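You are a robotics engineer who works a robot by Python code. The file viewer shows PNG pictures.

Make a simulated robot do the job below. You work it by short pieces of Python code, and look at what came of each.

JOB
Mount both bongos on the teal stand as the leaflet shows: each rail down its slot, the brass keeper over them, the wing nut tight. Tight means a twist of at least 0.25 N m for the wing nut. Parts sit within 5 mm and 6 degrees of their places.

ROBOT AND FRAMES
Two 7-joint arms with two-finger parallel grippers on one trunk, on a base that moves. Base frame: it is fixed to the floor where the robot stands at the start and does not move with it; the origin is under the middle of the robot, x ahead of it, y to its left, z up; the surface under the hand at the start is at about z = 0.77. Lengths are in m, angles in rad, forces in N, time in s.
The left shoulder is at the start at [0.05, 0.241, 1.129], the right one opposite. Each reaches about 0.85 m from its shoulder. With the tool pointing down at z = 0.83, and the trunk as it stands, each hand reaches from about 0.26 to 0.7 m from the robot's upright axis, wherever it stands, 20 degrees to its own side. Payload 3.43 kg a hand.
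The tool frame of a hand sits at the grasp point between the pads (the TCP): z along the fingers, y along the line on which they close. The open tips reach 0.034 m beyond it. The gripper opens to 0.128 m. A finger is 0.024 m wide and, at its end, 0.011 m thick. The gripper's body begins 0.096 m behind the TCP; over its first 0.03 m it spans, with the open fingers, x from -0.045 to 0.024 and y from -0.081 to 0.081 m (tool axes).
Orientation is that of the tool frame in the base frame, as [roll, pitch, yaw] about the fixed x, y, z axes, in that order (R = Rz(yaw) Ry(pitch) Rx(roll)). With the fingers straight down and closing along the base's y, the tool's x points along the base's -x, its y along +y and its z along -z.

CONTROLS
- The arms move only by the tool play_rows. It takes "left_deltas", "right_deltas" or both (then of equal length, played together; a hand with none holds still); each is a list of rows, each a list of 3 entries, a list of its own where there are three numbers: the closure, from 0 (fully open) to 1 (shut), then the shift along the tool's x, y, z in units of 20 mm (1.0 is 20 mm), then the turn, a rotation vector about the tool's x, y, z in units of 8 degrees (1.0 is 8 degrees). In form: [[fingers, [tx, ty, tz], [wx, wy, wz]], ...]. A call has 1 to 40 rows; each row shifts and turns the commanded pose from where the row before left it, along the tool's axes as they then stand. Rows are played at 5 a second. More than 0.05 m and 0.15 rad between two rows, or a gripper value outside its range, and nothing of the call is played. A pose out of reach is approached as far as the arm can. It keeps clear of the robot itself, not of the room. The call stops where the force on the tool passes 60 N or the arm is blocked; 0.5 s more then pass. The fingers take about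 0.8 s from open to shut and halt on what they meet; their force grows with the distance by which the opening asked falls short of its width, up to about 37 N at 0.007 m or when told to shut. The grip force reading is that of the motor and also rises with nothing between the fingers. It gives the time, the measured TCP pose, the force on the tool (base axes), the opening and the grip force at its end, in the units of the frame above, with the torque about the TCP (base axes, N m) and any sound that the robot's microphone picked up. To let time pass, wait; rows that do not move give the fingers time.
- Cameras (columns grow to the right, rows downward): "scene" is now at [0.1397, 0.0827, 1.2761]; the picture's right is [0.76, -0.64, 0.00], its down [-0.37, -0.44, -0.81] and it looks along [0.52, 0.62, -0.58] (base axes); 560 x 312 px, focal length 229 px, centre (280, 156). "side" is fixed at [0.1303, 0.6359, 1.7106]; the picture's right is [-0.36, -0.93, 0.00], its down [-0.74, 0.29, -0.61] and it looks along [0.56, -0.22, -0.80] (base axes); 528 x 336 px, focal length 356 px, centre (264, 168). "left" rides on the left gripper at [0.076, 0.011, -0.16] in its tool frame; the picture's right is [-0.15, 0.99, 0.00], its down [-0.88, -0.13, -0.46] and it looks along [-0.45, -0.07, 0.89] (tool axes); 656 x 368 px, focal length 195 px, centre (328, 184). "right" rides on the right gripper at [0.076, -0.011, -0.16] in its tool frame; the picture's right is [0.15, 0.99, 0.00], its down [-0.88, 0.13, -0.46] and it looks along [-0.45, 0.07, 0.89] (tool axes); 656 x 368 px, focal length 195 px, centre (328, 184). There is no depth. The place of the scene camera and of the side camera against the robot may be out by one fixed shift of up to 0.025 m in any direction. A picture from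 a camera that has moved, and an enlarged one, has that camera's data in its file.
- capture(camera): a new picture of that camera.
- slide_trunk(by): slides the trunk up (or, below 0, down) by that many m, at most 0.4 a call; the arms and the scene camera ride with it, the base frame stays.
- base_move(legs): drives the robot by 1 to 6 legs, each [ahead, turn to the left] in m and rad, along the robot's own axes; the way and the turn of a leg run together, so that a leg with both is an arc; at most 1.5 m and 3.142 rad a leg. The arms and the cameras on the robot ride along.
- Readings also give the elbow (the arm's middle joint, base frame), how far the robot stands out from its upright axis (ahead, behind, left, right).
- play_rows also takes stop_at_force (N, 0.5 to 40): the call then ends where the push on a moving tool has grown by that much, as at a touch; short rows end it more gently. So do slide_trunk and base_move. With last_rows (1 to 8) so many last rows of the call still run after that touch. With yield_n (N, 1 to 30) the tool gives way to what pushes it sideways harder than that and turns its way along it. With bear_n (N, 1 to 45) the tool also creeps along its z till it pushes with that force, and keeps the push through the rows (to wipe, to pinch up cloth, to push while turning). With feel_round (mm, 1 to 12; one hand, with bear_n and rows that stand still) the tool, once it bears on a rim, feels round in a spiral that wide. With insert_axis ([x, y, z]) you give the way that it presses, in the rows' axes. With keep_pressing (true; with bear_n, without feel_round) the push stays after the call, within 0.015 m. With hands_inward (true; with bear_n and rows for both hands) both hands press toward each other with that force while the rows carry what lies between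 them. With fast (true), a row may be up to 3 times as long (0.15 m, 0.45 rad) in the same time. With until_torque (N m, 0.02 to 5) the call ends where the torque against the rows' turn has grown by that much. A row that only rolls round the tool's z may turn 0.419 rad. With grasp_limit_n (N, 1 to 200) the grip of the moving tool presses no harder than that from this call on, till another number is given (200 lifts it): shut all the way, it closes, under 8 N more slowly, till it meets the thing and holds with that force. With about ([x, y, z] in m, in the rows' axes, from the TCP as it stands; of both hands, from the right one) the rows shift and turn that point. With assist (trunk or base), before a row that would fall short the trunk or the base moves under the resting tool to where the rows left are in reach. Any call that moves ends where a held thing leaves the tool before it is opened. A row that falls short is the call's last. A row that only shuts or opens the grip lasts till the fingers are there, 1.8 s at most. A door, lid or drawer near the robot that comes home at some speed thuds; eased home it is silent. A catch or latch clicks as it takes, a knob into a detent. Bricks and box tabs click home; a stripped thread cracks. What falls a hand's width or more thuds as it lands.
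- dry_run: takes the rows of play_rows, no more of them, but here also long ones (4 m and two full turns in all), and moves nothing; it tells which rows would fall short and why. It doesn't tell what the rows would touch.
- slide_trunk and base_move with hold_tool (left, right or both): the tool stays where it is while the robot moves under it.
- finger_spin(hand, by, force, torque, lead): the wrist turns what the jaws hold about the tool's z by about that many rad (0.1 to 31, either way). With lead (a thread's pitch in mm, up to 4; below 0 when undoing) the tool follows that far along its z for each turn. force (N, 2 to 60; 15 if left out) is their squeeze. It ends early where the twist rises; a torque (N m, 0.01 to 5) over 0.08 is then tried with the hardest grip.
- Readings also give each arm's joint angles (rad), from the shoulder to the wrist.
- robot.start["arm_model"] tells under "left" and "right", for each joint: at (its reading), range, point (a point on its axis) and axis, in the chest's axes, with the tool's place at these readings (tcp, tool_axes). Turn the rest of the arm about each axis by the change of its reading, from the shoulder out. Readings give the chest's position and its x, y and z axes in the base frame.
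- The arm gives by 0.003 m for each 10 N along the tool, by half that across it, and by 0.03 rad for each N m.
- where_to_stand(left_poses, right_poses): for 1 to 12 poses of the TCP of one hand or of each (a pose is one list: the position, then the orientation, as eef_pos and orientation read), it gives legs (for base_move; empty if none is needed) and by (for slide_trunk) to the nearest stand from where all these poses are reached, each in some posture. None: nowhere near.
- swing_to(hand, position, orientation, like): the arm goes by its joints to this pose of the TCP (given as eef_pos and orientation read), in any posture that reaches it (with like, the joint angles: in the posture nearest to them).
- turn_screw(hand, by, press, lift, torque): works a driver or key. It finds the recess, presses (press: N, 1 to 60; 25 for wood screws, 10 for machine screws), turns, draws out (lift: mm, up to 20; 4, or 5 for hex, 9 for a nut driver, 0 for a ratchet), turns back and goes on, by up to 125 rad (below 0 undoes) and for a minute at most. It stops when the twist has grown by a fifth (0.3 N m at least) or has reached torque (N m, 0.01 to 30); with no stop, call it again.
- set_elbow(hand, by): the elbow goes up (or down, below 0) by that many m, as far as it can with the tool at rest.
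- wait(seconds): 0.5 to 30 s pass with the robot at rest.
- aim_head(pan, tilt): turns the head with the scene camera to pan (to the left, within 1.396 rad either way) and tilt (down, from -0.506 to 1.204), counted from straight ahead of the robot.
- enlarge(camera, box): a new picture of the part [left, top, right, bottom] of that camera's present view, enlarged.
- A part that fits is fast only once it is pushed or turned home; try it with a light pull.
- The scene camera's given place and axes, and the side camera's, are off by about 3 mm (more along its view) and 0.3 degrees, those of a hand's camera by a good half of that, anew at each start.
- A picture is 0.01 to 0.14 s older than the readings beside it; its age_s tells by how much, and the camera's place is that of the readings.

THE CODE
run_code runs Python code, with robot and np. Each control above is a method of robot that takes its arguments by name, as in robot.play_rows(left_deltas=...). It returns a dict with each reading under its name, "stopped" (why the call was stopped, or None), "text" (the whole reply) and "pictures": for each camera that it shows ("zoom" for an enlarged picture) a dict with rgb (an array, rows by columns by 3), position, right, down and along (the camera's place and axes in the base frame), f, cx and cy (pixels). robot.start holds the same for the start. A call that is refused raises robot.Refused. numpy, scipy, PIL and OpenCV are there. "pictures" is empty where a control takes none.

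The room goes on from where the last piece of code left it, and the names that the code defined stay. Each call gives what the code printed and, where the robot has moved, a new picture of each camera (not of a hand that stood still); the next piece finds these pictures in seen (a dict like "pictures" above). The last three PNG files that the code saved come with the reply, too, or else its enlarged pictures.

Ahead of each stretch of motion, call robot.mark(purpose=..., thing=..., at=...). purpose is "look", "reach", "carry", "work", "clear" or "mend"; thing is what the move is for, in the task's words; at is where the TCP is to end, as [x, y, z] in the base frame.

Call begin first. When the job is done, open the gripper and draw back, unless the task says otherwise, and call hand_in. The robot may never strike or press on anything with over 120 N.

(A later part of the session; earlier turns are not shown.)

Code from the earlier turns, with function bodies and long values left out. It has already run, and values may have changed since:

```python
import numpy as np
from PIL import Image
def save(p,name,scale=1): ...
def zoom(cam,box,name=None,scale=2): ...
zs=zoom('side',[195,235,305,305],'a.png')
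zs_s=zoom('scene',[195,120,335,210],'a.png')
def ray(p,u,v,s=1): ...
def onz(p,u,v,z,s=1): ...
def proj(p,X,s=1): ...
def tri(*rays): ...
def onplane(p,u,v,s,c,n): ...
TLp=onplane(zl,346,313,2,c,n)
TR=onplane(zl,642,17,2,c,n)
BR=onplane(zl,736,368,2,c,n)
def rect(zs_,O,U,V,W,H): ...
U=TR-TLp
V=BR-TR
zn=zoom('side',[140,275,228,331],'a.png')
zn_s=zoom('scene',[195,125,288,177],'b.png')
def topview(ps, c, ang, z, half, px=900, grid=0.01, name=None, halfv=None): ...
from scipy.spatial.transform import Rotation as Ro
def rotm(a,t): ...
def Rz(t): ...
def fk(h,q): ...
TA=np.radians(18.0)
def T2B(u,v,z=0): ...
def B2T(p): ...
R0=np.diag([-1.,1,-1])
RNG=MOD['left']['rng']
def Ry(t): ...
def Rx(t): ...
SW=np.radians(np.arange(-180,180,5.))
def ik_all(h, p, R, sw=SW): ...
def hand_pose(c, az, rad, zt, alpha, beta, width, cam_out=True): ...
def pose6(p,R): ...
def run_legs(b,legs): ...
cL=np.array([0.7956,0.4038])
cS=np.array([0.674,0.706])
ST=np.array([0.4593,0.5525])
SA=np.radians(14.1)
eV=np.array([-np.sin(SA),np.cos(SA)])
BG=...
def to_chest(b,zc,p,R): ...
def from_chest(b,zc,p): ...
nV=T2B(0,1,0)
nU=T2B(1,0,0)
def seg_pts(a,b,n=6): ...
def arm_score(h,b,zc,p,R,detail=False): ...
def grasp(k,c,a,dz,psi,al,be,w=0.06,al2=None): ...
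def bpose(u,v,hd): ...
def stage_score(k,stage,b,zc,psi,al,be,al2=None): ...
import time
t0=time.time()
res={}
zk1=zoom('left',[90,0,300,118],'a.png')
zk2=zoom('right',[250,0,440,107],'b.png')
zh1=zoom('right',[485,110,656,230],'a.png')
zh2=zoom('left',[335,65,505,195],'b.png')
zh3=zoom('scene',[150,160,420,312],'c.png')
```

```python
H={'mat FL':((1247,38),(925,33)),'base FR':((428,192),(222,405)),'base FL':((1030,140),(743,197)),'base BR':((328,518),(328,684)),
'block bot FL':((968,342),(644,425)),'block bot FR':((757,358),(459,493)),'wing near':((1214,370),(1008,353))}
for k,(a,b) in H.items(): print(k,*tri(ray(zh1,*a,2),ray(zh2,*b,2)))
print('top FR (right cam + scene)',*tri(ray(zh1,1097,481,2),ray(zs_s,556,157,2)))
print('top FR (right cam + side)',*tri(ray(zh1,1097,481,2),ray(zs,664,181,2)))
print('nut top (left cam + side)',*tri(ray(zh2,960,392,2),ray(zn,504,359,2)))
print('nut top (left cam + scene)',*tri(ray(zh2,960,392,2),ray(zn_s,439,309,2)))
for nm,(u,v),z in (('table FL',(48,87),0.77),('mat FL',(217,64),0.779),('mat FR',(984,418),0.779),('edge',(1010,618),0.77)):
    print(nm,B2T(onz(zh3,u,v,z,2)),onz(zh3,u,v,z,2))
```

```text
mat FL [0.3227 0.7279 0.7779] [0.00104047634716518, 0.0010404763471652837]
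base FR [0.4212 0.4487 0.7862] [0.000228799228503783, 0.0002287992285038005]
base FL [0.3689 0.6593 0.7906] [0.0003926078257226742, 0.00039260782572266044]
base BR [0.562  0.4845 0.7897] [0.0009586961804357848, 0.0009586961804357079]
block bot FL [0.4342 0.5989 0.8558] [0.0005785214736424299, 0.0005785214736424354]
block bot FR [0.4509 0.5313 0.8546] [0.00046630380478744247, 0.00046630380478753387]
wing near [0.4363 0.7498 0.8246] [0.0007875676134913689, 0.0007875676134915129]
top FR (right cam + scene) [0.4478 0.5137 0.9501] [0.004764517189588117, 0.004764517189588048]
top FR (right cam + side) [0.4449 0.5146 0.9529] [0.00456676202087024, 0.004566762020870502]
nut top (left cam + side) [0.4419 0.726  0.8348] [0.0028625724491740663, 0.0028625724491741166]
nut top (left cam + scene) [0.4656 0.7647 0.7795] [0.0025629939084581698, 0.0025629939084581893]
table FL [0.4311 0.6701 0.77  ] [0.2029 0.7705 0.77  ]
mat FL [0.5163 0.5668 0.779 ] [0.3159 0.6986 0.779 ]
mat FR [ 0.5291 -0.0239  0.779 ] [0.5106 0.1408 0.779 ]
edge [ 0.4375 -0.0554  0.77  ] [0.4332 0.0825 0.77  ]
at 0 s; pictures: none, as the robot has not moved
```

```python
SH=np.array([0.0068,0.0185,0.0])
ST=np.array([0.4593,0.5525])+SH[:2];cL=np.array([0.7956,0.4038])+SH[:2];cS=np.array([0.674,0.706])+SH[:2]
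BG={'L':dict(c0=cL,a0=np.radians(200.4),c1=ST+eV*0.1412,a1=SA+np.radians(270),rad=0.087,hoop=0.100),
    'S':dict(c0=cS,a0=np.radians(20.5),c1=ST-eV*0.128,a1=SA+np.radians(90),rad=0.074,hoop=0.087)}
WALL=0.71
def hoop_pose(c,az,R_,zh,alpha,w,cam_out=True,depth=0.018):
    n=np.array([np.cos(az),np.sin(az),0]);t=np.array([-np.sin(az),np.cos(az),0]);up=np.array([0,0,1.])
    z=-up*np.cos(alpha)+t*np.sin(alpha);y=np.cross(z,n)
    off=w/2/np.cos(alpha)-0.006*abs(np.tan(alpha))
    cross=np.array([c[0],c[1],zh])+n*(np.sqrt(R_**2-off**2)+0.012)
    L=(depth+w/2*abs(np.sin(alpha)))/np.cos(alpha)
    R=np.stack([n,y,z],1)
    if not cam_out: R=R@Rz(np.pi)
    return cross+z*(L-0.034),R
def hand_spheres(p,R,w):
    L=[(0,s*(w/2+0.008),z,0.014) for s in (-1,1) for z in (0.022,-0.01,-0.045,-0.08)]
    L+=[(-0.01,y,-0.125,0.04) for y in (-0.05,0,0.05)]+[(0.076,0,-0.165,0.032),(0,0,-0.18,0.05),(0,0,-0.236,0.065)]
    L=np.array(L);return p+L[:,:3]@R.T,L[:,3]
def cyl_d(X,c,R_,z0,z1):
    a=np.linalg.norm(X[...,:2]-c,axis=-1)-R_;b=np.maximum(z0-X[...,2],X[...,2]-z1)
    return np.where((a>0)&(b>0),np.hypot(a,b),np.maximum(a,b))
LF0=np.array([0.732,0.138,0.7836])+SH;LU=TR-TLp;LVv=TR-BR
def leaf_d(X):
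    u=LU/np.linalg.norm(LU);v=LVv/np.linalg.norm(LVv);d=X-LF0
    a=np.clip(d@u,0,np.linalg.norm(LU));b=np.clip(d@v,0,np.linalg.norm(LVv))
    return np.linalg.norm(d-a[...,None]*u-b[...,None]*v,axis=-1)
def env_d(X,obs):
    d=np.minimum.reduce([WALL-X@nV,1.13-X@nU,leaf_d(X),cyl_d(X,ST,0.04,0.7,0.968)])
    for c,R_,z0,z1 in obs: d=np.minimum(d,cyl_d(X,c,R_,z0,z1))
    return d
OK_SW=(SW>np.radians(-10))&(SW<np.radians(140))
def arm_eval(h,b,zc,p,R,obs):
    pc,Rc=to_chest(b,zc,p,R);o=ik_all(h,pc,Rc,SW[OK_SW])
    if o is None:
        s=1 if h=='left' else -1
        return None,-abs(np.linalg.norm(pc-0.236*Rc[:,2]-np.array([0.05,s*0.2412,0]))-0.61)*2.5
    Q,E,mg,W,d=o;br=np.where(mg[0]>=mg[2],0,2);Qb=Q[br,np.arange(len(E))]
    rg=RNG.copy();rg[3,0]=-1
    mg=np.minimum(Qb-rg[:,0],rg[:,1]-Qb).min(1)
    fp=seg_pts(E,np.tile(W,(len(E),1)),5)
    tor=np.linalg.norm(np.maximum(np.abs(fp[...,:2])-np.array([0.13,0.15]),0),axis=-1).min(1)-0.06
    fw=from_chest(b,zc,fp)
    env=(env_d(fw,obs)-np.array([0.07,0.055,0.05,0.05,0.065])).min(1)
    sc=np.minimum.reduce([mg/4,env*0.7,tor,np.full(len(E),(0.61-d)*2.5)])
    return dict(sc=sc,fw=fw,Q=Qb,d=d,sw=np.degrees(SW[OK_SW]),mg=mg,env=env,tor=tor),sc.max()
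def pair_eval(b,zc,L,R_,w,obs,detail=False):
    XL,rL=hand_spheres(*L,w);XR,rR=hand_spheres(*R_,w)
    he=min((env_d(XL,obs)-rL).min(),(env_d(XR,obs)-rR).min())
    hh=(np.linalg.norm(XL[:,None]-XR[None],axis=-1)-rL[:,None]-rR[None]).min()
    a,sa=arm_eval('left',b,zc,*L,obs);c,sb=arm_eval('right',b,zc,*R_,obs)
    if a is None or c is None: return (min(sa,sb),None) if detail else min(sa,sb)
    ca=(np.linalg.norm(a['fw'][:,:,None]-XR[None,None],axis=-1)-rR-0.05).min((1,2))
    cc=(np.linalg.norm(c['fw'][:,:,None]-XL[None,None],axis=-1)-rL-0.05).min((1,2))
    s1=np.minimum(a['sc'],ca);s2=np.minimum(c['sc'],cc)
    i,j=s1.argmax(),s2.argmax()
    aa=np.linalg.norm(a['fw'][i][:,None]-c['fw'][j][None],axis=-1).min()-0.1
    s=min(he*1.5,hh*1.5,s1[i],s2[j],aa)
    if detail: return s,dict(he=round(he,3),hh=round(hh,3),aa=round(aa,3),L=(round(s1[i],3),round(a['d'],3),a['sw'][s1>0.01][[0,-1]] if (s1>0.01).any() else None,a['Q'][i].round(2)),R=(round(s2[j],3),round(c['d'],3),c['sw'][s2>0.01][[0,-1]] if (s2>0.01).any() else None,c['Q'][j].round(2)))
    return s
OBS={'L':[(cS,0.10,0.7,0.93)],'S':[(BG['L']['c1'],0.11,0.7,0.97)]}
def grasp2(k,c,a,dz,psi,alL,alR,w,co):
    g=BG[k]
    return hoop_pose(c,a+psi,g['hoop'],0.921+dz,-alL,w,co[0]),hoop_pose(c,a+psi+np.pi,g['hoop'],0.921+dz,alR,w,co[1])
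def stage2(k,stage,b,zc,psi,alL,alR,w,co,detail=False):
    g=BG[k];c,a=(g['c0'],g['a0']) if stage==0 else (g['c1'],g['a1'])
    s=1
    for dz in ((0,0.12) if stage==0 else (0.0385,0.14)):
        L,R_=grasp2(k,c,a,dz,psi,alL,alR,w,co)
        if detail: print('  ',stage,dz,pair_eval(b,zc,L,R_,w,OBS[k],True))
        s=min(s,pair_eval(b,zc,L,R_,w,OBS[k]))
        if s<0 and not detail: return s
    return s
t0=time.time()
for k,psis in (('L',(-120,-100,-90,-80)),('S',(80,90,100,120,135))):
    out=[]
    for psi in psis:
      for al in (15,22,30):
        for co in ((1,1),(0,1),(1,0)):
          for v in (0.05,0.15,0.25):
            best=[]
            for stage in (0,1):
                best.append(max((round(stage2(k,stage,bpose(0.18,v,hd),1.21,np.radians(psi),np.radians(al),np.radians(al),0.07,co),3),hd) for hd in ((-12,0,12,24) if stage==0 else (15,30,45,60))))
            out.append((min(best[0][0],best[1][0]),psi,al,co,v,best))
    out.sort(key=lambda x:-x[0]);res[k]=out
    print(k,time.time()-t0)
    for o in out[:16]: print(o[0],o[1:5],[(float(a),b) for a,b in o[5]])
```

```text
L 5.6263182163238525
0.048 (-100, 30, (1, 1), 0.15) [(0.067, 0), (0.048, 60)]
0.048 (-100, 30, (0, 1), 0.15) [(0.067, 0), (0.048, 45)]
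0.048 (-100, 30, (1, 0), 0.15) [(0.067, 0), (0.048, 60)]
0.042 (-90, 30, (1, 1), 0.15) [(0.073, 0), (0.042, 45)]
0.042 (-90, 30, (0, 1), 0.15) [(0.07, 0), (0.042, 45)]
0.042 (-90, 30, (1, 0), 0.15) [(0.07, 0), (0.042, 45)]
0.038 (-80, 30, (1, 0), 0.15) [(0.042, 0), (0.038, 45)]
0.032 (-80, 30, (1, 0), 0.25) [(0.034, 0), (0.032, 45)]
0.031 (-120, 30, (1, 1), 0.25) [(0.036, -12), (0.031, 60)]
0.031 (-120, 30, (1, 0), 0.25) [(0.036, -12), (0.031, 60)]
0.029 (-100, 30, (1, 1), 0.25) [(0.031, -12), (0.029, 45)]
0.029 (-100, 30, (0, 1), 0.25) [(0.031, -12), (0.029, 45)]
0.029 (-100, 30, (1, 0), 0.25) [(0.031, -12), (0.029, 45)]
0.028 (-80, 30, (1, 1), 0.15) [(0.028, 0), (0.038, 45)]
0.028 (-80, 30, (1, 1), 0.25) [(0.028, 0), (0.032, 45)]
0.028 (-80, 30, (0, 1), 0.15) [(0.028, 0), (0.038, 45)]
S 11.68120265007019
0.004 (80, 30, (1, 1), 0.25) [(0.004, 12), (0.033, 15)]
0.004 (80, 30, (0, 1), 0.25) [(0.004, 12), (0.033, 15)]
0.004 (80, 30, (1, 0), 0.25) [(0.004, 12), (0.033, 15)]
0.002 (90, 30, (0, 1), 0.25) [(0.002, 12), (0.018, 15)]
-0.001 (90, 30, (1, 1), 0.25) [(-0.001, 12), (0.018, 15)]
-0.001 (90, 30, (1, 0), 0.25) [(-0.001, 12), (0.018, 15)]
-0.005 (100, 30, (1, 1), 0.25) [(-0.005, 12), (0.005, 15)]
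-0.005 (100, 30, (0, 1), 0.25) [(-0.005, 12), (0.005, 15)]
-0.005 (100, 30, (1, 0), 0.25) [(-0.005, 12), (0.005, 15)]
-0.023 (120, 30, (1, 1), 0.25) [(-0.014, 24), (-0.023, 15)]
-0.023 (120, 30, (0, 1), 0.25) [(-0.018, 24), (-0.023, 15)]
-0.023 (120, 30, (1, 0), 0.25) [(-0.014, 24), (-0.023, 15)]
-0.035 (120, 22, (1, 1), 0.25) [(-0.035, 24), (0.002, 15)]
-0.035 (120, 22, (0, 1), 0.25) [(-0.035, 24), (0.002, 15)]
-0.035 (120, 22, (1, 0), 0.25) [(-0.035, 24), (0.002, 15)]
-0.039 (90, 22, (1, 1), 0.25) [(-0.039, 12), (0.041, 15)]
at 0 s; pictures: none, as the robot has not moved
```

```python
rd=np.radians
print(stage2('S',0,bpose(0.18,0.25,12),1.21,rd(90),rd(30),rd(30),0.07,(0,1),True))
print(stage2('S',1,bpose(0.18,0.25,15),1.21,rd(90),rd(30),rd(30),0.07,(0,1),True))
def umax(hd):
    h=rd(hd);pts=np.array([[0.15,0.18],[0.15,-0.18],[0.10,0.225],[0.10,-0.225],[-0.1,-0.225],[-0.28,-0.15]])
    return 0.445-0.04-max(pts[:,0]*np.cos(h)-pts[:,1]*np.sin(h))
print([(h,round(umax(h),3)) for h in (0,10,20,30,45,60,90)])
t0=time.time();out=[]
for psi in (80,90,100,120):
  for alL in (15,22,30,38):
    for alR in (22,30,38):
      for co in ((0,1),):
        b0=max((round(stage2('S',0,bpose(umax(hd),v,hd),1.21,rd(psi),rd(alL),rd(alR),0.06,co),3),hd,v) for hd in (-10,0,10,20) for v in (0.15,0.22,0.29))
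        b1=max((round(stage2('S',1,bpose(umax(hd)-du,v,hd),1.21,rd(psi),rd(alL),rd(alR),0.06,co),3),hd,v,du) for hd in (10,25,40) for v in (0.08,0.15,0.22) for du in (0,0.08))
        out.append((min(b0[0],b1[0]),psi,alL,alR,co,b0,b1))
out.sort(key=lambda x:-x[0])
for o in out[:20]: print(o)
print(time.time()-t0)
```

```text
0 0 (np.float64(0.0016074295860897848), {'he': np.float64(0.001), 'hh': np.float64(0.025), 'aa': np.float64(0.082), 'L': (np.float64(0.047), np.float64(0.585), array([ -5., 135.]), array([ 1.11,  0.09, -0.54,  0.72,  0.47, -1.21,  1.68])), 'R': (np.float64(0.006), np.float64(0.607), None, array([ 1.23, -0.36, -0.4 ,  0.36, -0.07, -1.18, -0.87]))})
   0 0.12 (np.float64(0.021673736428478307), {'he': np.float64(0.081), 'hh': np.float64(0.025), 'aa': np.float64(0.082), 'L': (np.float64(0.056), np.float64(0.579), array([ -5., 135.]), array([ 1.24, -0.12,  0.05,  0.78, -0.04, -1.5 ,  1.47])), 'R': (np.float64(0.022), np.float64(0.601), array([ 15., 135.]), array([ 1.4 , -0.3 , -0.58,  0.49,  0.2 , -1.44, -0.87]))})
0.0016074295860897848
   1 0.0385 (np.float64(0.018311573077376478), {'he': np.float64(0.065), 'hh': np.float64(0.025), 'aa': np.float64(0.062), 'L': (np.float64(0.018), np.float64(0.483), array([ 95., 110.]), array([ 1.6 , -0.33, -1.76,  1.45,  1.56, -1.89, -1.71])), 'R': (np.float64(0.045), np.float64(0.424), array([ 20., 130.]), array([ 0.94,  0.69, -0.87,  1.74,  1.34, -1.4 , -1.98]))})
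   1 0.14 (np.float64(0.02051253537170651), {'he': np.float64(0.105), 'hh': np.float64(0.025), 'aa': np.float64(0.069), 'L': (np.float64(0.021), np.float64(0.483), array([110., 130.]), array([ 1.95, -0.32, -1.72,  1.45,  1.86, -1.87, -1.78])), 'R': (np.float64(0.045), np.float64(0.424), array([ 30., 130.]), array([ 1.18,  0.68, -0.87,  1.74,  1.49, -1.55, -1.88]))})
0.018311573077376478
[(0, np.float64(0.255)), (10, np.float64(0.226)), (20, np.float64(0.202)), (30, np.float64(0.185)), (45, np.float64(0.172)), (60, np.float64(0.16)), (90, np.float64(0.18))]
(np.float64(0.048), 90, 15, 38, (0, 1), (np.float64(0.048), 10, 0.22), (np.float64(0.059), 40, 0.08, 0))
(np.float64(0.042), 80, 15, 22, (0, 1), (np.float64(0.042), 10, 0.29), (np.float64(0.048), 40, 0.08, 0))
(np.float64(0.042), 80, 15, 30, (0, 1), (np.float64(0.042), 10, 0.29), (np.float64(0.054), 40, 0.08, 0))
(np.float64(0.042), 80, 15, 38, (0, 1), (np.float64(0.042), 10, 0.29), (np.float64(0.059), 40, 0.08, 0))
(np.float64(0.039), 100, 15, 38, (0, 1), (np.float64(0.039), 10, 0.22), (np.float64(0.059), 25, 0.15, 0))
(np.float64(0.035), 90, 15, 30, (0, 1), (np.float64(0.035), 10, 0.22), (np.float64(0.054), 40, 0.08, 0))
(np.float64(0.032), 90, 15, 22, (0, 1), (np.float64(0.032), 10, 0.29), (np.float64(0.048), 40, 0.08, 0))
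(np.float64(0.032), 90, 22, 30, (0, 1), (np.float64(0.032), 10, 0.22), (np.float64(0.048), 40, 0.08, 0))
(np.float64(0.032), 90, 22, 38, (0, 1), (np.float64(0.032), 10, 0.22), (np.float64(0.053), 40, 0.08, 0))
(np.float64(0.029), 80, 22, 38, (0, 1), (np.float64(0.029), 10, 0.22), (np.float64(0.053), 40, 0.08, 0))
(np.float64(0.028), 100, 15, 30, (0, 1), (np.float64(0.028), 10, 0.22), (np.float64(0.054), 40, 0.08, 0))
(np.float64(0.026), 80, 30, 38, (0, 1), (np.float64(0.026), 10, 0.22), (np.float64(0.045), 40, 0.08, 0))
(np.float64(0.024), 80, 22, 22, (0, 1), (np.float64(0.024), 10, 0.29), (np.float64(0.046), 40, 0.08, 0))
(np.float64(0.024), 80, 22, 30, (0, 1), (np.float64(0.024), 10, 0.29), (np.float64(0.048), 40, 0.08, 0))
(np.float64(0.024), 100, 15, 22, (0, 1), (np.float64(0.024), 10, 0.29), (np.float64(0.048), 40, 0.08, 0))
(np.float64(0.021), 80, 30, 30, (0, 1), (np.float64(0.021), 10, 0.22), (np.float64(0.044), 40, 0.08, 0))
(np.float64(0.021), 100, 22, 22, (0, 1), (np.float64(0.021), 20, 0.29), (np.float64(0.046), 25, 0.15, 0))
(np.float64(0.021), 100, 22, 30, (0, 1), (np.float64(0.021), 20, 0.29), (np.float64(0.048), 25, 0.15, 0))
(np.float64(0.021), 100, 22, 38, (0, 1), (np.float64(0.021), 20, 0.29), (np.float64(0.053), 25, 0.15, 0))
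(np.float64(0.018), 90, 22, 22, (0, 1), (np.float64(0.018), 10, 0.29), (np.float64(0.046), 40, 0.08, 0))
12.235828399658203
at 0 s; pictures: none, as the robot has not moved
```

```python
def elbow_info(h,b,zc,p,R):
    pc,Rc=to_chest(b,zc,p,R);o=ik_all(h,pc,Rc,SW[OK_SW])
    if o is None: return 'unreach'
    Q,E,mg,W,d=o;rg=RNG.copy();rg[3,0]=-1;Qb=Q[0]
    m=np.minimum(Qb-rg[:,0],rg[:,1]-Qb).min(1);ok=m>0.05
    if not ok.any(): return 'd%.3f limits'%d
    sw=np.degrees(SW[OK_SW])[ok];wall=(WALL-0.07-from_chest(b,zc,E)@nV)[ok]
    i=np.where(ok)[0][min(3,ok.sum()-1)]
    return 'd%.3f sw %4.0f..%4.0f wall first %.3f worst %.3f q %s'%(d,sw[0],sw[-1],wall[0],wall.min(),Qb[i].round(2))
def show(k,stage,b,zc,psi,aL,aR,w,dzs):
    g=BG[k];c,a=(g['c0'],g['a0']) if stage==0 else (g['c1'],g['a1'])
    for dz in dzs:
        L,R_=grasp2(k,c,a,dz,rd(psi),rd(aL),rd(aR),w,(1,0))
        print(' dz',dz,'score %.3f'%pair_eval(b,zc,L,R_,w,OBS[k]));print('   L',elbow_info('left',b,zc,*L));print('   R',elbow_info('right',b,zc,*R_))
for v,hd in ((0.14,0),):
    print('pick',v,hd);show('L',0,bpose(0.18,v,hd),1.22,-95,30,30,0.06,(0,0.18))
for v,hd in ((0.14,45),(0.14,55),(0.10,55)):
    print('place',v,hd);show('L',1,bpose(0.18,v,hd),1.22,-95,30,30,0.06,(0.0385,0.18))
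for u,v,hd in ((0.2,0.24,12),(0.22,0.21,12)):
    print('S pick',u,v,hd);show('S',0,bpose(u,v,hd),1.22,90,25,35,0.055,(0,0.13))
for u,v,hd in ((0.18,0.14,35),(0.12,0.17,30),(0.15,0.14,45)):
    print('S place',u,v,hd);show('S',1,bpose(u,v,hd),1.22,90,25,35,0.055,(0.0385,0.13))
```

```text
pick 0.14 0
 dz 0 score 0.073
   L d0.573 sw   -5.. 135 wall first 0.323 worst 0.213 q [ 0.99 -0.1  -0.27  0.84  0.06 -1.31 -1.34]
   R d0.573 sw   -5.. 135 wall first 0.659 worst 0.659 q [ 0.98 -0.16 -0.31  0.85 -0.02 -1.34  1.96]
 dz 0.18 score 0.073
   L d0.570 sw   -5.. 135 wall first 0.330 worst 0.210 q [ 1.29 -0.13 -0.22  0.87  0.08 -1.64 -1.36]
   R d0.570 sw   -5.. 135 wall first 0.650 worst 0.650 q [ 1.29 -0.19 -0.24  0.87  0.01 -1.66  1.91]
place 0.14 45
 dz 0.0385 score 0.041
   L d0.475 sw   60.. 135 wall first 0.084 worst 0.056 q [ 1.3   0.15 -1.42  1.5   0.79 -1.83  0.28]
   R d0.526 sw   -5.. 135 wall first 0.434 worst 0.434 q [ 0.88  0.02 -0.21  1.2   0.4  -1.57  1.2 ]
 dz 0.18 score 0.073
   L d0.478 sw   85.. 135 wall first 0.058 worst 0.058 q [ 1.82  0.15 -1.62  1.48  1.32 -1.76  0.33]
   R d0.529 sw   -5.. 135 wall first 0.402 worst 0.402 q [ 1.15  0.01 -0.19  1.18  0.44 -1.82  1.27]
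place 0.14 55
 dz 0.0385 score 0.041
   L d0.513 sw   20.. 135 wall first 0.207 worst 0.097 q [ 0.94 -0.24 -0.94  1.28  0.11 -1.92 -0.22]
   R d0.484 sw   -5.. 130 wall first 0.416 worst 0.416 q [ 0.74  0.18 -0.06  1.45  0.41 -1.68  1.24]
 dz 0.18 score 0.073
   L d0.516 sw   75.. 135 wall first 0.103 worst 0.099 q [ 1.7  -0.09 -1.47  1.26  1.15 -1.81  0.15]
   R d0.487 sw   10.. 130 wall first 0.407 worst 0.407 q [ 1.07  0.36 -0.3   1.43  0.71 -1.85  1.48]
place 0.1 55
 dz 0.0385 score 0.041
   L d0.524 sw   15.. 135 wall first 0.244 worst 0.128 q [ 0.94 -0.24 -0.83  1.21  0.03 -1.86 -0.34]
   R d0.515 sw   -5.. 135 wall first 0.436 worst 0.436 q [ 0.84  0.13 -0.11  1.27  0.39 -1.6   1.25]
 dz 0.18 score 0.073
   L d0.527 sw   65.. 135 wall first 0.141 worst 0.130 q [ 1.61 -0.07 -1.34  1.19  0.98 -1.84  0.01]
   R d0.518 sw   -5.. 135 wall first 0.401 worst 0.401 q [ 1.12  0.14 -0.12  1.25  0.42 -1.85  1.31]
S pick 0.2 0.24 12
 dz 0 score 0.021
   L d0.580 sw   -5.. 135 wall first 0.122 worst 0.017 q [ 1.05  0.01 -0.19  0.77  0.19 -1.38 -1.6 ]
   R d0.586 sw   10.. 135 wall first 0.462 worst 0.462 q [ 1.05 -0.27 -0.65  0.71 -0.01 -1.28  2.4 ]
 dz 0.13 score 0.048
   L d0.576 sw   -5.. 135 wall first 0.119 worst 0.011 q [ 1.26  0.01 -0.18  0.81  0.21 -1.62 -1.59]
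   R d0.576 sw   15.. 135 wall first 0.458 worst 0.458 q [ 1.25 -0.26 -0.64  0.82  0.12 -1.53  2.35]
S pick 0.22 0.21 12
 dz 0 score 0.021
   L d0.566 sw   -5.. 135 wall first 0.140 worst 0.013 q [ 0.98  0.07 -0.16  0.91  0.21 -1.44 -1.65]
   R d0.591 sw   25.. 135 wall first 0.488 worst 0.488 q [ 1.12 -0.29 -0.9   0.65  0.19 -1.27  2.55]
 dz 0.13 score 0.048
   L d0.562 sw   -5.. 135 wall first 0.135 worst 0.008 q [ 1.2   0.07 -0.16  0.94  0.23 -1.69 -1.63]
   R d0.581 sw   30.. 135 wall first 0.488 worst 0.488 q [ 1.33 -0.26 -0.88  0.77  0.33 -1.52  2.5 ]
S place 0.18 0.14 35
 dz 0.0385 score 0.030
   L d0.469 sw   85.. 115 wall first 0.191 worst 0.191 q [ 1.62 -0.29 -1.75  1.52  1.44 -1.77  1.13]
   R d0.381 sw    5.. 120 wall first 0.623 worst 0.623 q [ 0.42  0.35 -0.06  1.93  0.83 -1.78  1.08]
 dz 0.13 score 0.032
   L d0.469 sw  100.. 135 wall first 0.193 worst 0.193 q [ 1.95 -0.29 -1.72  1.52  1.75 -1.73  1.06]
   R d0.374 sw   25.. 115 wall first 0.671 worst 0.671 q [ 0.71  0.66 -0.31  1.96  1.18 -1.71  1.4 ]
S place 0.12 0.17 30
 dz 0.0385 score 0.009
   L d0.521 limits
   R d0.444 sw   -5.. 125 wall first 0.572 worst 0.572 q [ 0.58  0.23  0.03  1.65  0.74 -1.83  0.82]
 dz 0.13 score 0.009
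   L d0.521 limits
   R d0.438 sw   15.. 125 wall first 0.627 worst 0.627 q [ 0.81  0.51 -0.24  1.68  1.1  -1.79  1.12]
S place 0.15 0.14 45
 dz 0.0385 score -0.028
   L d0.525 limits
   R d0.371 sw   10.. 110 wall first 0.624 worst 0.624 q [ 0.27  0.51  0.17  1.97  0.94 -1.75  1.08]
 dz 0.13 score -0.028
   L d0.525 limits
   R d0.364 sw   25.. 100 wall first 0.661 worst 0.661 q [ 0.49  0.82  0.    2.    1.23 -1.72  1.35]
at 0 s; pictures: none, as the robot has not moved
```

```python
def lean_R(heading,lean):
    # fingers down, tool x toward the robot, leaning so that the tips point along 'heading'
    return Rz(heading)@Ry(-lean)@R0
NUT=np.array([0.4503,0.7288])+SH[:2]
Rn=lean_R(rd(8),rd(25));print(Rn)
tipN=np.array([NUT[0],NUT[1],0.798])+Rn[:,2]*0.007
pN=tipN-0.034*Rn[:,2]
pPre=pN+np.array([-0.03,-0.015,0.15])
b0=np.array([0.0004,-0.0005,0.0]);zc=1.1292
for p in (pPre,pN): print(p,elbow_info('left',b0,zc,p,Rn))
def ik_sw(h,b,zc,p,R,sw,br=0):
    pc,Rc=to_chest(b,zc,p,R);Q,E,mg,W,d=ik_all(h,pc,Rc,np.array([rd(sw)]));return Q[br,0],mg[br,0]
def check_joint_path(h,b,zc,qa,qb,w,obs,n=11):
    for t in np.linspace(0,1,n):
        q=qa+(qb-qa)*t;p,R,P,A=fk(h,q);pw=from_chest(b,zc,p);Rw=Rz(b[2])@R
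        X,r=hand_spheres(pw,Rw,w);E=from_chest(b,zc,P[3])
        print('%.1f'%t,pw,'z axis',Rw[:,2].round(2),'hand clr %.3f'%(env_d(X,obs)-r).min(),'elbow',E.round(3),'clr %.3f'%(env_d(E[None],obs)[0]-0.07))
OB0=[(cS,0.11,0.7,0.93),(cL,0.12,0.7,0.93)]
qa=np.array(robot.start['left_joint angles'])
for sw in (30,60):
    qb,m=ik_sw('left',b0,zc,pPre,Rn,sw);print(sw,qb,m)
    check_joint_path('left',b0,zc,qa,qb,0.128,OB0)
```

```text
[[-0.8975 -0.1392  0.4185]
 [-0.1261  0.9903  0.0588]
 [-0.4226  0.     -0.9063]]
[0.4158 0.7307 0.9725] d0.549 sw   -5..  80 wall first 0.237 worst 0.139 q [ 0.76  1.    0.53  1.04  0.54 -1.87 -0.66]
[0.4458 0.7457 0.8225] d0.581 sw   -5.. 125 wall first 0.252 worst 0.163 q [ 0.66  0.88  0.58  0.76  0.49 -1.49 -0.8 ]
30 [ 0.6076  1.1545  0.3654  1.0443  0.8764 -1.7558 -0.5253] 0.2512882451343199
0.0 [0.3795 0.4149 1.1006] z axis [ 0.  0. -1.] hand clr 0.123 elbow [0.095 0.502 1.291] clr 0.192
0.1 [0.3948 0.4604 1.1173] z axis [ 0.13  0.01 -0.99] hand clr 0.120 elbow [0.08  0.517 1.269] clr 0.173
0.2 [0.4035 0.5074 1.1294] z axis [ 0.24  0.03 -0.97] hand clr 0.129 elbow [0.07  0.529 1.243] clr 0.158
0.3 [0.4066 0.554  1.135 ] z axis [ 0.33  0.05 -0.94] hand clr 0.140 elbow [0.063 0.539 1.216] clr 0.147
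0.4 [0.4058 0.5987 1.1328] z axis [ 0.4   0.08 -0.91] hand clr 0.129 elbow [0.06  0.545 1.188] clr 0.140
0.5 [0.4029 0.6393 1.1221] z axis [ 0.44  0.1  -0.89] hand clr 0.117 elbow [0.062 0.55  1.16 ] clr 0.137
0.6 [0.3998 0.6742 1.1031] z axis [ 0.46  0.11 -0.88] hand clr 0.100 elbow [0.069 0.551 1.132] clr 0.137
0.7 [0.3984 0.7018 1.0769] z axis [ 0.47  0.11 -0.87] hand clr 0.073 elbow [0.08  0.549 1.106] clr 0.142
0.8 [0.3999 0.7209 1.0449] z axis [ 0.46  0.11 -0.88] hand clr 0.055 elbow [0.094 0.545 1.082] clr 0.151
0.9 [0.4056 0.7306 1.0094] z axis [ 0.45  0.09 -0.89] hand clr 0.046 elbow [0.112 0.537 1.06 ] clr 0.164
1.0 [0.4157 0.7307 0.9724] z axis [ 0.42  0.06 -0.91] hand clr 0.041 elbow [0.134 0.527 1.042] clr 0.180
60 [ 0.4009  1.4035  0.1063  1.0443  1.3385 -1.5203 -0.4077] 0.48682550309222483
0.0 [0.3795 0.4149 1.1006] z axis [ 0.  0. -1.] hand clr 0.123 elbow [0.095 0.502 1.291] clr 0.192
0.1 [0.3947 0.4521 1.1081] z axis [ 0.1  -0.01 -0.99] hand clr 0.112 elbow [0.084 0.513 1.274] clr 0.178
0.2 [0.4056 0.4909 1.1121] z axis [ 0.19 -0.01 -0.98] hand clr 0.109 elbow [0.075 0.523 1.256] clr 0.166
0.3 [0.4126 0.5301 1.1119] z axis [ 0.26 -0.01 -0.96] hand clr 0.108 elbow [0.068 0.532 1.236] clr 0.155
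0.4 [0.4164 0.5688 1.1068] z axis [ 0.32 -0.   -0.95] hand clr 0.110 elbow [0.064 0.539 1.215] clr 0.147
0.5 [0.4178 0.6057 1.0963] z axis [ 0.37  0.01 -0.93] hand clr 0.096 elbow [0.062 0.544 1.194] clr 0.142
0.6 [0.4175 0.6397 1.0805] z axis [ 0.4   0.03 -0.92] hand clr 0.080 elbow [0.062 0.548 1.173] clr 0.138
0.7 [0.4164 0.67   1.0595] z axis [ 0.42  0.04 -0.91] hand clr 0.059 elbow [0.065 0.55  1.151] clr 0.137
0.8 [0.4153 0.6956 1.034 ] z axis [ 0.43  0.05 -0.9 ] hand clr 0.038 elbow [0.071 0.551 1.131] clr 0.138
0.9 [0.4149 0.716  1.0047] z axis [ 0.43  0.06 -0.9 ] hand clr 0.031 elbow [0.078 0.549 1.11 ] clr 0.142
1.0 [0.4157 0.7307 0.9725] z axis [ 0.42  0.06 -0.91] hand clr 0.041 elbow [0.088 0.547 1.091] clr 0.147
at 0 s; pictures: none, as the robot has not moved
```

```python
LAST=dict(robot.start)
def upd(r,show=True):
    for k,v in r.items():
        if k not in ('pictures','text'): LAST[k]=v
    if show: print(r['text'])
    return r
def cur(h): return np.array(LAST[h+'_eef_pos'],float),Ro.from_euler('xyz',LAST[h+'_orientation']).as_matrix()
def base_now():
    c=np.array(LAST['chest position']);ax=np.array(LAST['chest axes']);return np.array([c[0],c[1],LAST['robot x, y, heading'][2]]),c[2]
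def clos(w): return float(np.clip(1-w/0.128,0,1))
def to_rows(start,poses,grips):
    p,R=start;rows=[]
    for (p2,R2),g in zip(poses,grips):
        rows.append([float(g),list(map(float,R.T@(p2-p)/0.02)),list(map(float,Ro.from_matrix(R.T@R2).as_rotvec()/rd(8)))]);p,R=p2,R2
    return rows
def slerp(Ra,Rb,t): return Ra@Ro.from_rotvec(Ro.from_matrix(Ra.T@Rb).as_rotvec()*t).as_matrix()
def ease(n): t=np.arange(1,n+1)/n;return 0.35*t+0.65*(0.5-0.5*np.cos(np.pi*t))
def bez(P,t):
    P=[np.array(x,float) for x in P]
    while len(P)>1: P=[a+(b-a)*t for a,b in zip(P[:-1],P[1:])]
    return P[0]
def path(start,goal,n,via=(),rspan=(0,1)):
    return [(bez([start[0],*via,goal[0]],t),slerp(start[1],goal[1],np.clip((t-rspan[0])/(rspan[1]-rspan[0]),0,1))) for t in ease(n)]
def rowmax(rows): return max(np.linalg.norm(r[1])*0.02 for r in rows),max(np.linalg.norm(r[2])*rd(8) for r in rows)
qb,m=ik_sw('left',b0,zc,pPre,Rn,30)
robot.mark(purpose='reach',thing='wing nut',at=list(map(float,pN)))
r=upd(robot.swing_to(hand='left',position=list(map(float,pPre)),orientation=pose6(pPre,Rn)[3:],like=list(map(float,qb))))
```

```text
time: 2.5
left_eef_pos: [0.4176, 0.7306, 0.9722]
left_orientation: [-3.141, 0.439, -3.0]
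left_force: [0.5, 0.4, -0.2]
left_wrist_torque: [-0.01, -0.02, 0.0]
left_gripper_width: 0.1278
left_grip_force: 0.1
left_joint angles: [0.599, 1.148, 0.375, 1.051, 0.873, -1.752, -0.522]
left_elbow: [0.1327, 0.5284, 1.0452]
right_eef_pos: [0.4403, 0.0058, 1.0878]
right_orientation: [3.139, 0.0, 3.141]
right_force: [-0.7, -0.5, -0.8]
right_wrist_torque: [0.0, 0.01, 0.01]
right_gripper_width: 0.1283
right_grip_force: 0.1
right_joint angles: [1.756, 0.094, -1.18, 1.354, 1.676, -2.005, 1.319]
right_elbow: [0.3557, -0.2517, 1.197]
trunk travel left (down, up): [-0.3, 0.101]
robot x, y, heading: [0.0026, 0.0027, -0.002]
stands out: [0.486, 0.28, 0.812, 0.319]
chest position: [0.0005, 0.0, 1.1307]
chest axes: [[1.0, 0.0, -0.0001], [0.0, 1.0, 0.0001], [0.0001, -0.0001, 1.0]]
head pan, tilt: [0.871, 0.618]
at 2 s; pictures: scene, left, side
```

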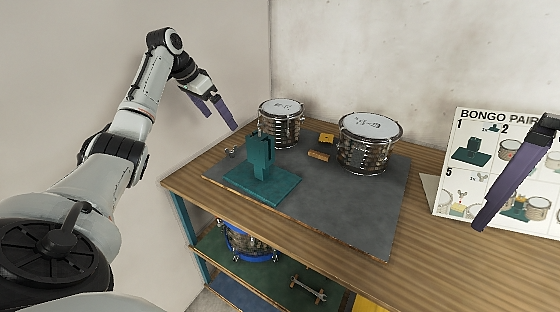

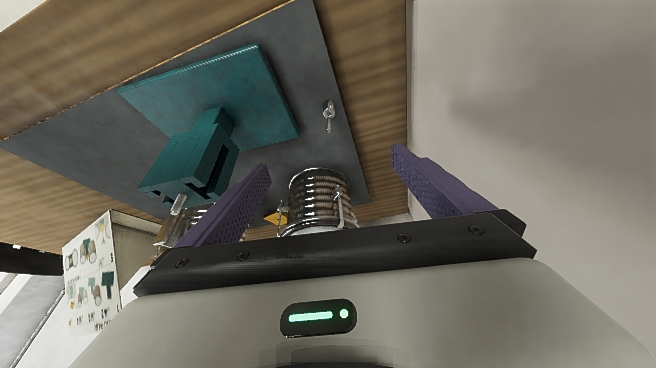

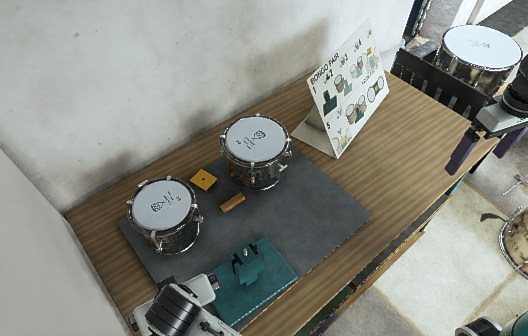

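```python
zh3=zoom('left',[275,85,385,147],'a.png')
zsm=zoom('scene',[235,93,328,152],'b.png')
zl5=zoom('side',[305,110,393,166])
img=rect([zoom('side',[290,14,400,166]),zl5],TLp+V*0.5,U*0.65,V*0.5,1100,600);Image.fromarray(img).save('c.png')
```

```text
at 2 s; pictures: a.png, b.png, c.png
```

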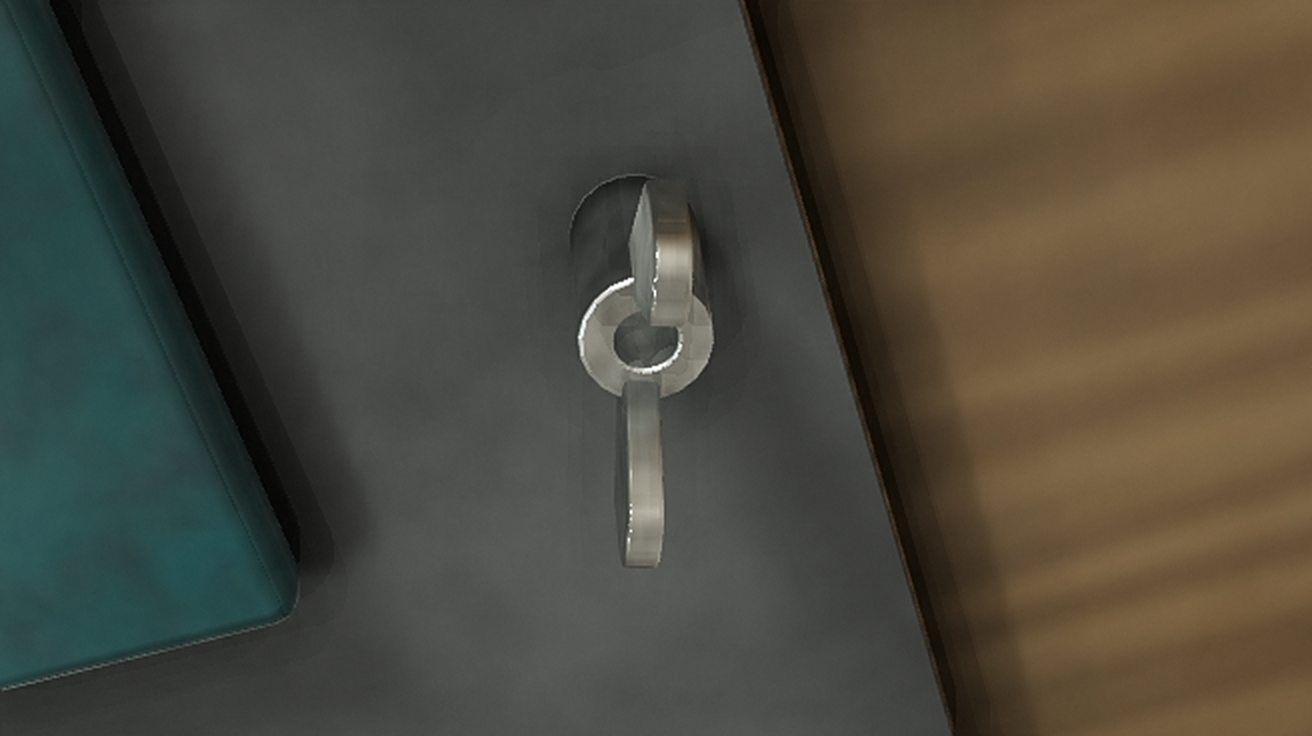

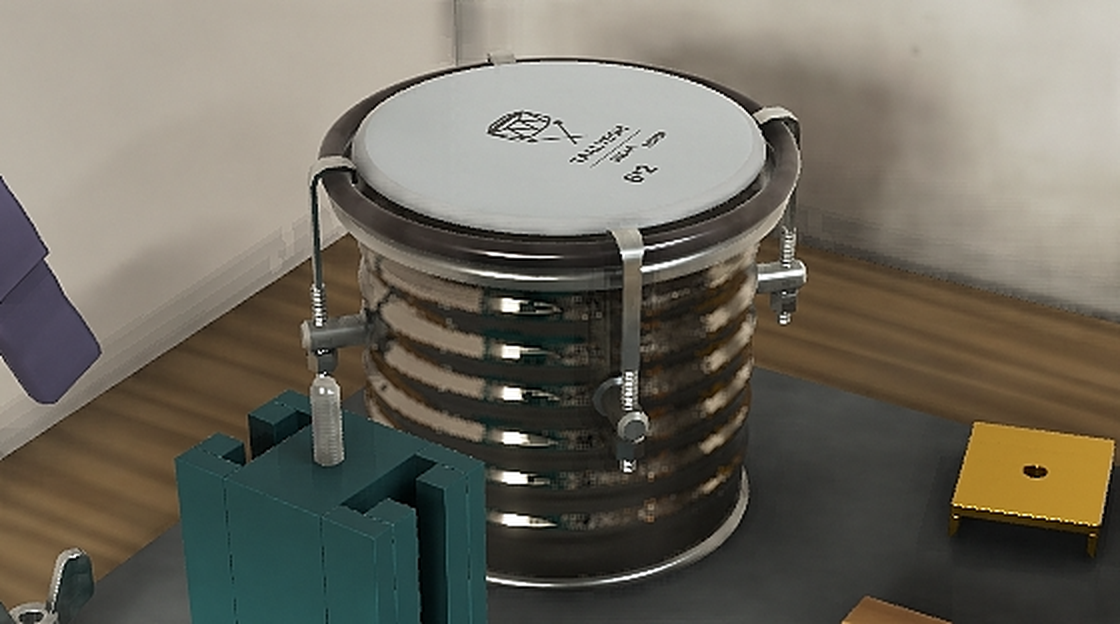

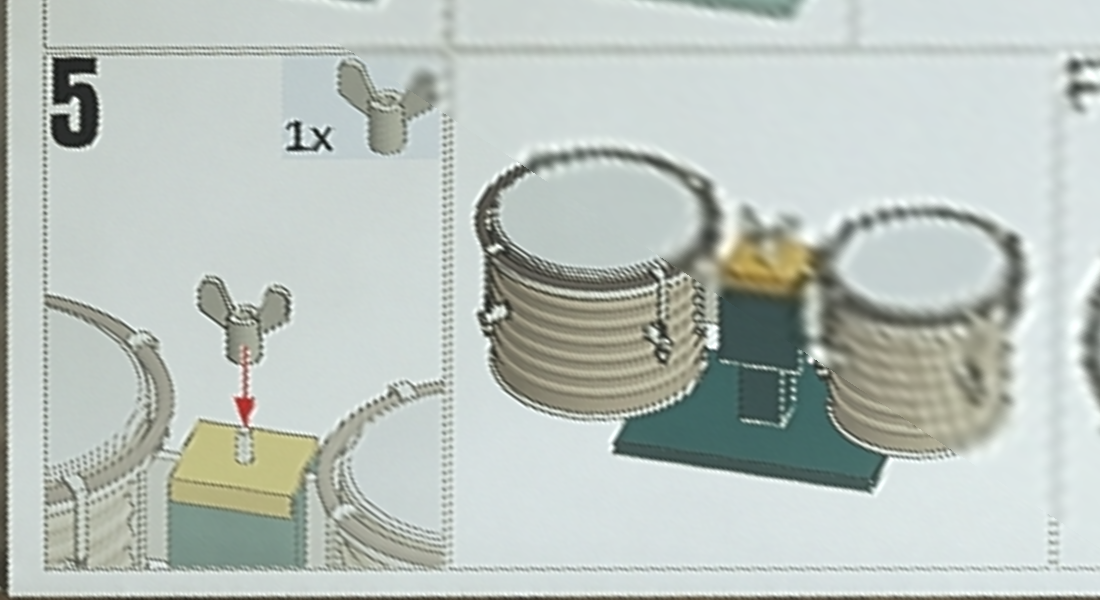

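```python
X,e=tri(ray(zh3,646,338,2),ray(zh2,960,392,2));print(X,e, onz(zh3,646,338,0.8047,2))
print('hub dia',np.linalg.norm(onz(zh3,579,338,0.8047,2)-onz(zh3,713,338,0.8047,2)),'hole',np.linalg.norm(onz(zh3,613,338,0.8047,2)-onz(zh3,682,338,0.8047,2)))
print('base',onz(zh3,635,232,0.779,2))
print('wings',onz(zh3,672,262,0.826,2),onz(zh3,645,530,0.826,2))
zst_l=zoom('left',[125,140,245,225],'a.png')
NUT=onz(zh3,646,338,0.8047,2)[:2]
tipN=np.array([NUT[0],NUT[1],0.798])+Rn[:,2]*0.007;pN=tipN-0.034*Rn[:,2]
s=cur('left');P=path(s,(pN,Rn),10,via=[pN+np.array([-0.015,-0.002,0.08])])
rows=to_rows(s,P,[clos(0.046)]*10);print(rowmax(rows),pN)
print(robot.dry_run(left_deltas=rows)['text'])
```

```text
[0.4526 0.7437 0.8103] [0.0005384895052622803, 0.0005384895052623465] [0.4555 0.7439 0.8047]
hub dia 0.018079746489796284 hole 0.009310529993546583
base [0.455  0.7441 0.779 ]
wings [0.4321 0.7454 0.826 ] [0.4707 0.7426 0.826 ]
(np.float64(0.020842372352475325), np.float64(0.0004356227772679915)) [0.4442 0.7424 0.8225]
every row is in reach
at 2 s; pictures: scene, side, a.png
```

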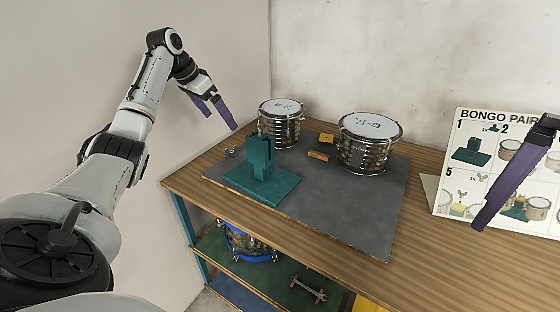

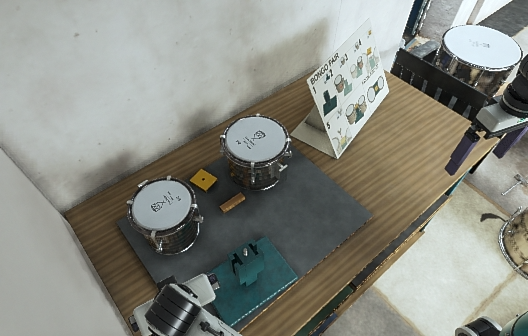

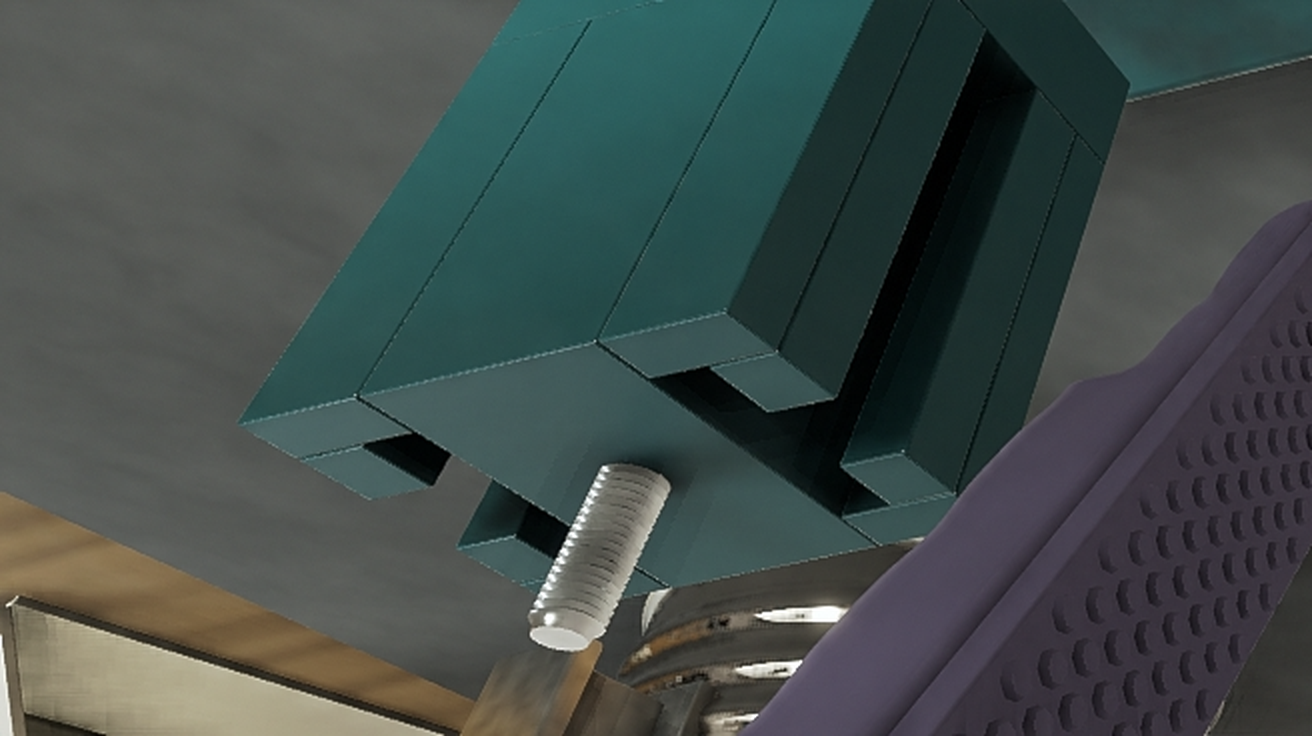

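```python
NUT=np.array([0.4558,0.7450])
tipN=np.array([NUT[0],NUT[1],0.798])+Rn[:,2]*0.007;pN=tipN-0.034*Rn[:,2]
s=cur('left');P=path(s,(pN,Rn),10,via=[pN+np.array([-0.015,-0.002,0.08])])
rows=to_rows(s,P,[clos(0.04)]*10)
r=upd(robot.play_rows(left_deltas=rows));print(pN)
zz=zoom('left',[273,130,383,192],'a.png')
```

```text
time: 4.9
left_eef_pos: [0.4416, 0.7423, 0.823]
left_orientation: [-3.141, 0.437, -3.002]
left_force: [-0.9, 0.4, -0.1]
left_wrist_torque: [-0.01, -0.04, 0.01]
left_gripper_width: 0.0404
left_grip_force: 0.1
left_joint angles: [0.518, 0.988, 0.358, 0.805, 0.813, -1.414, -0.675]
left_elbow: [0.1497, 0.5032, 0.9985]
right_eef_pos: [0.4402, 0.0057, 1.0883]
right_orientation: [3.139, 0.0, 3.141]
right_force: [1.1, 0.2, 1.3]
right_wrist_torque: [0.02, 0.01, 0.02]
right_gripper_width: 0.1283
right_grip_force: 0.1
right_joint angles: [1.756, 0.094, -1.178, 1.353, 1.676, -2.007, 1.319]
right_elbow: [0.3557, -0.2517, 1.197]
left joints allow a turn about the tool's z of: [2.443, -4.014]
trunk travel left (down, up): [-0.3, 0.101]
robot x, y, heading: [0.0026, 0.0027, -0.002]
stands out: [0.485, 0.28, 0.804, 0.319]
chest position: [0.0004, 0.0001, 1.1306]
chest axes: [[1.0, 0.0, 0.0001], [0.0, 1.0, 0.0], [-0.0001, 0.0, 1.0]]
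head pan, tilt: [0.871, 0.62]
[0.4445 0.7434 0.8225]
at 5 s; pictures: scene, left, side, a.png
```

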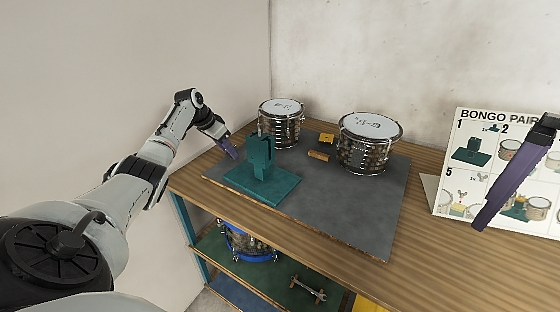

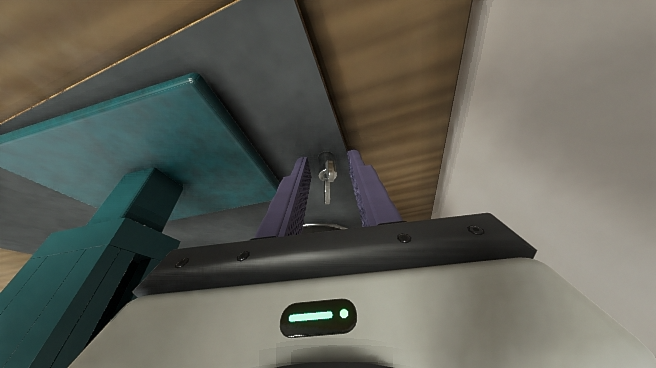

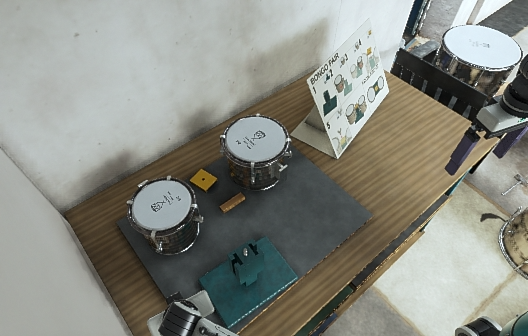

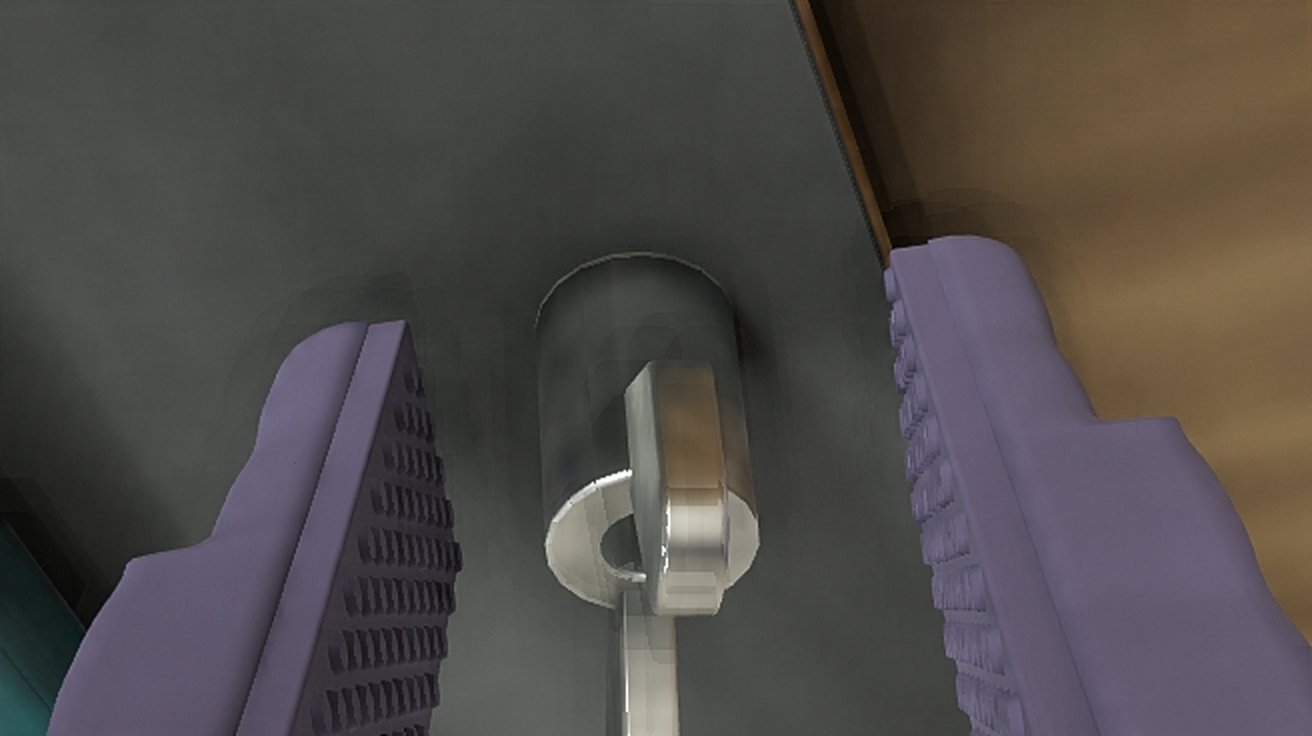

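```python
p,R=cur('left')
for y in (-0.0202,0.0202): print(proj(zz,p+R@np.array([0.012,y,0.034]),2))
X=onz(zz,652,540,0.8047,2);print(X,R.T@(X-p))
X=onz(zz,637,330,0.779,2);print(X,R.T@(X-p))
for uv in ((404,320),(891,248)):
    o,d=ray(zz,*uv,2);o=R.T@(o-p);d=R.T@d;print(o+d*(0.034-o[2])/d[2])
```

```text
[[400.8528 331.0484]]
[[861.9622 265.2707]]
[0.4568 0.7436 0.8047] [-0.0061 -0.0008  0.023 ]
[0.4569 0.7438 0.779 ] [ 0.0047 -0.0006  0.0463]
[ 0.0129 -0.0197  0.034 ]
[0.0132 0.0228 0.034 ]
at 5 s; pictures: none, as the robot has not moved
```

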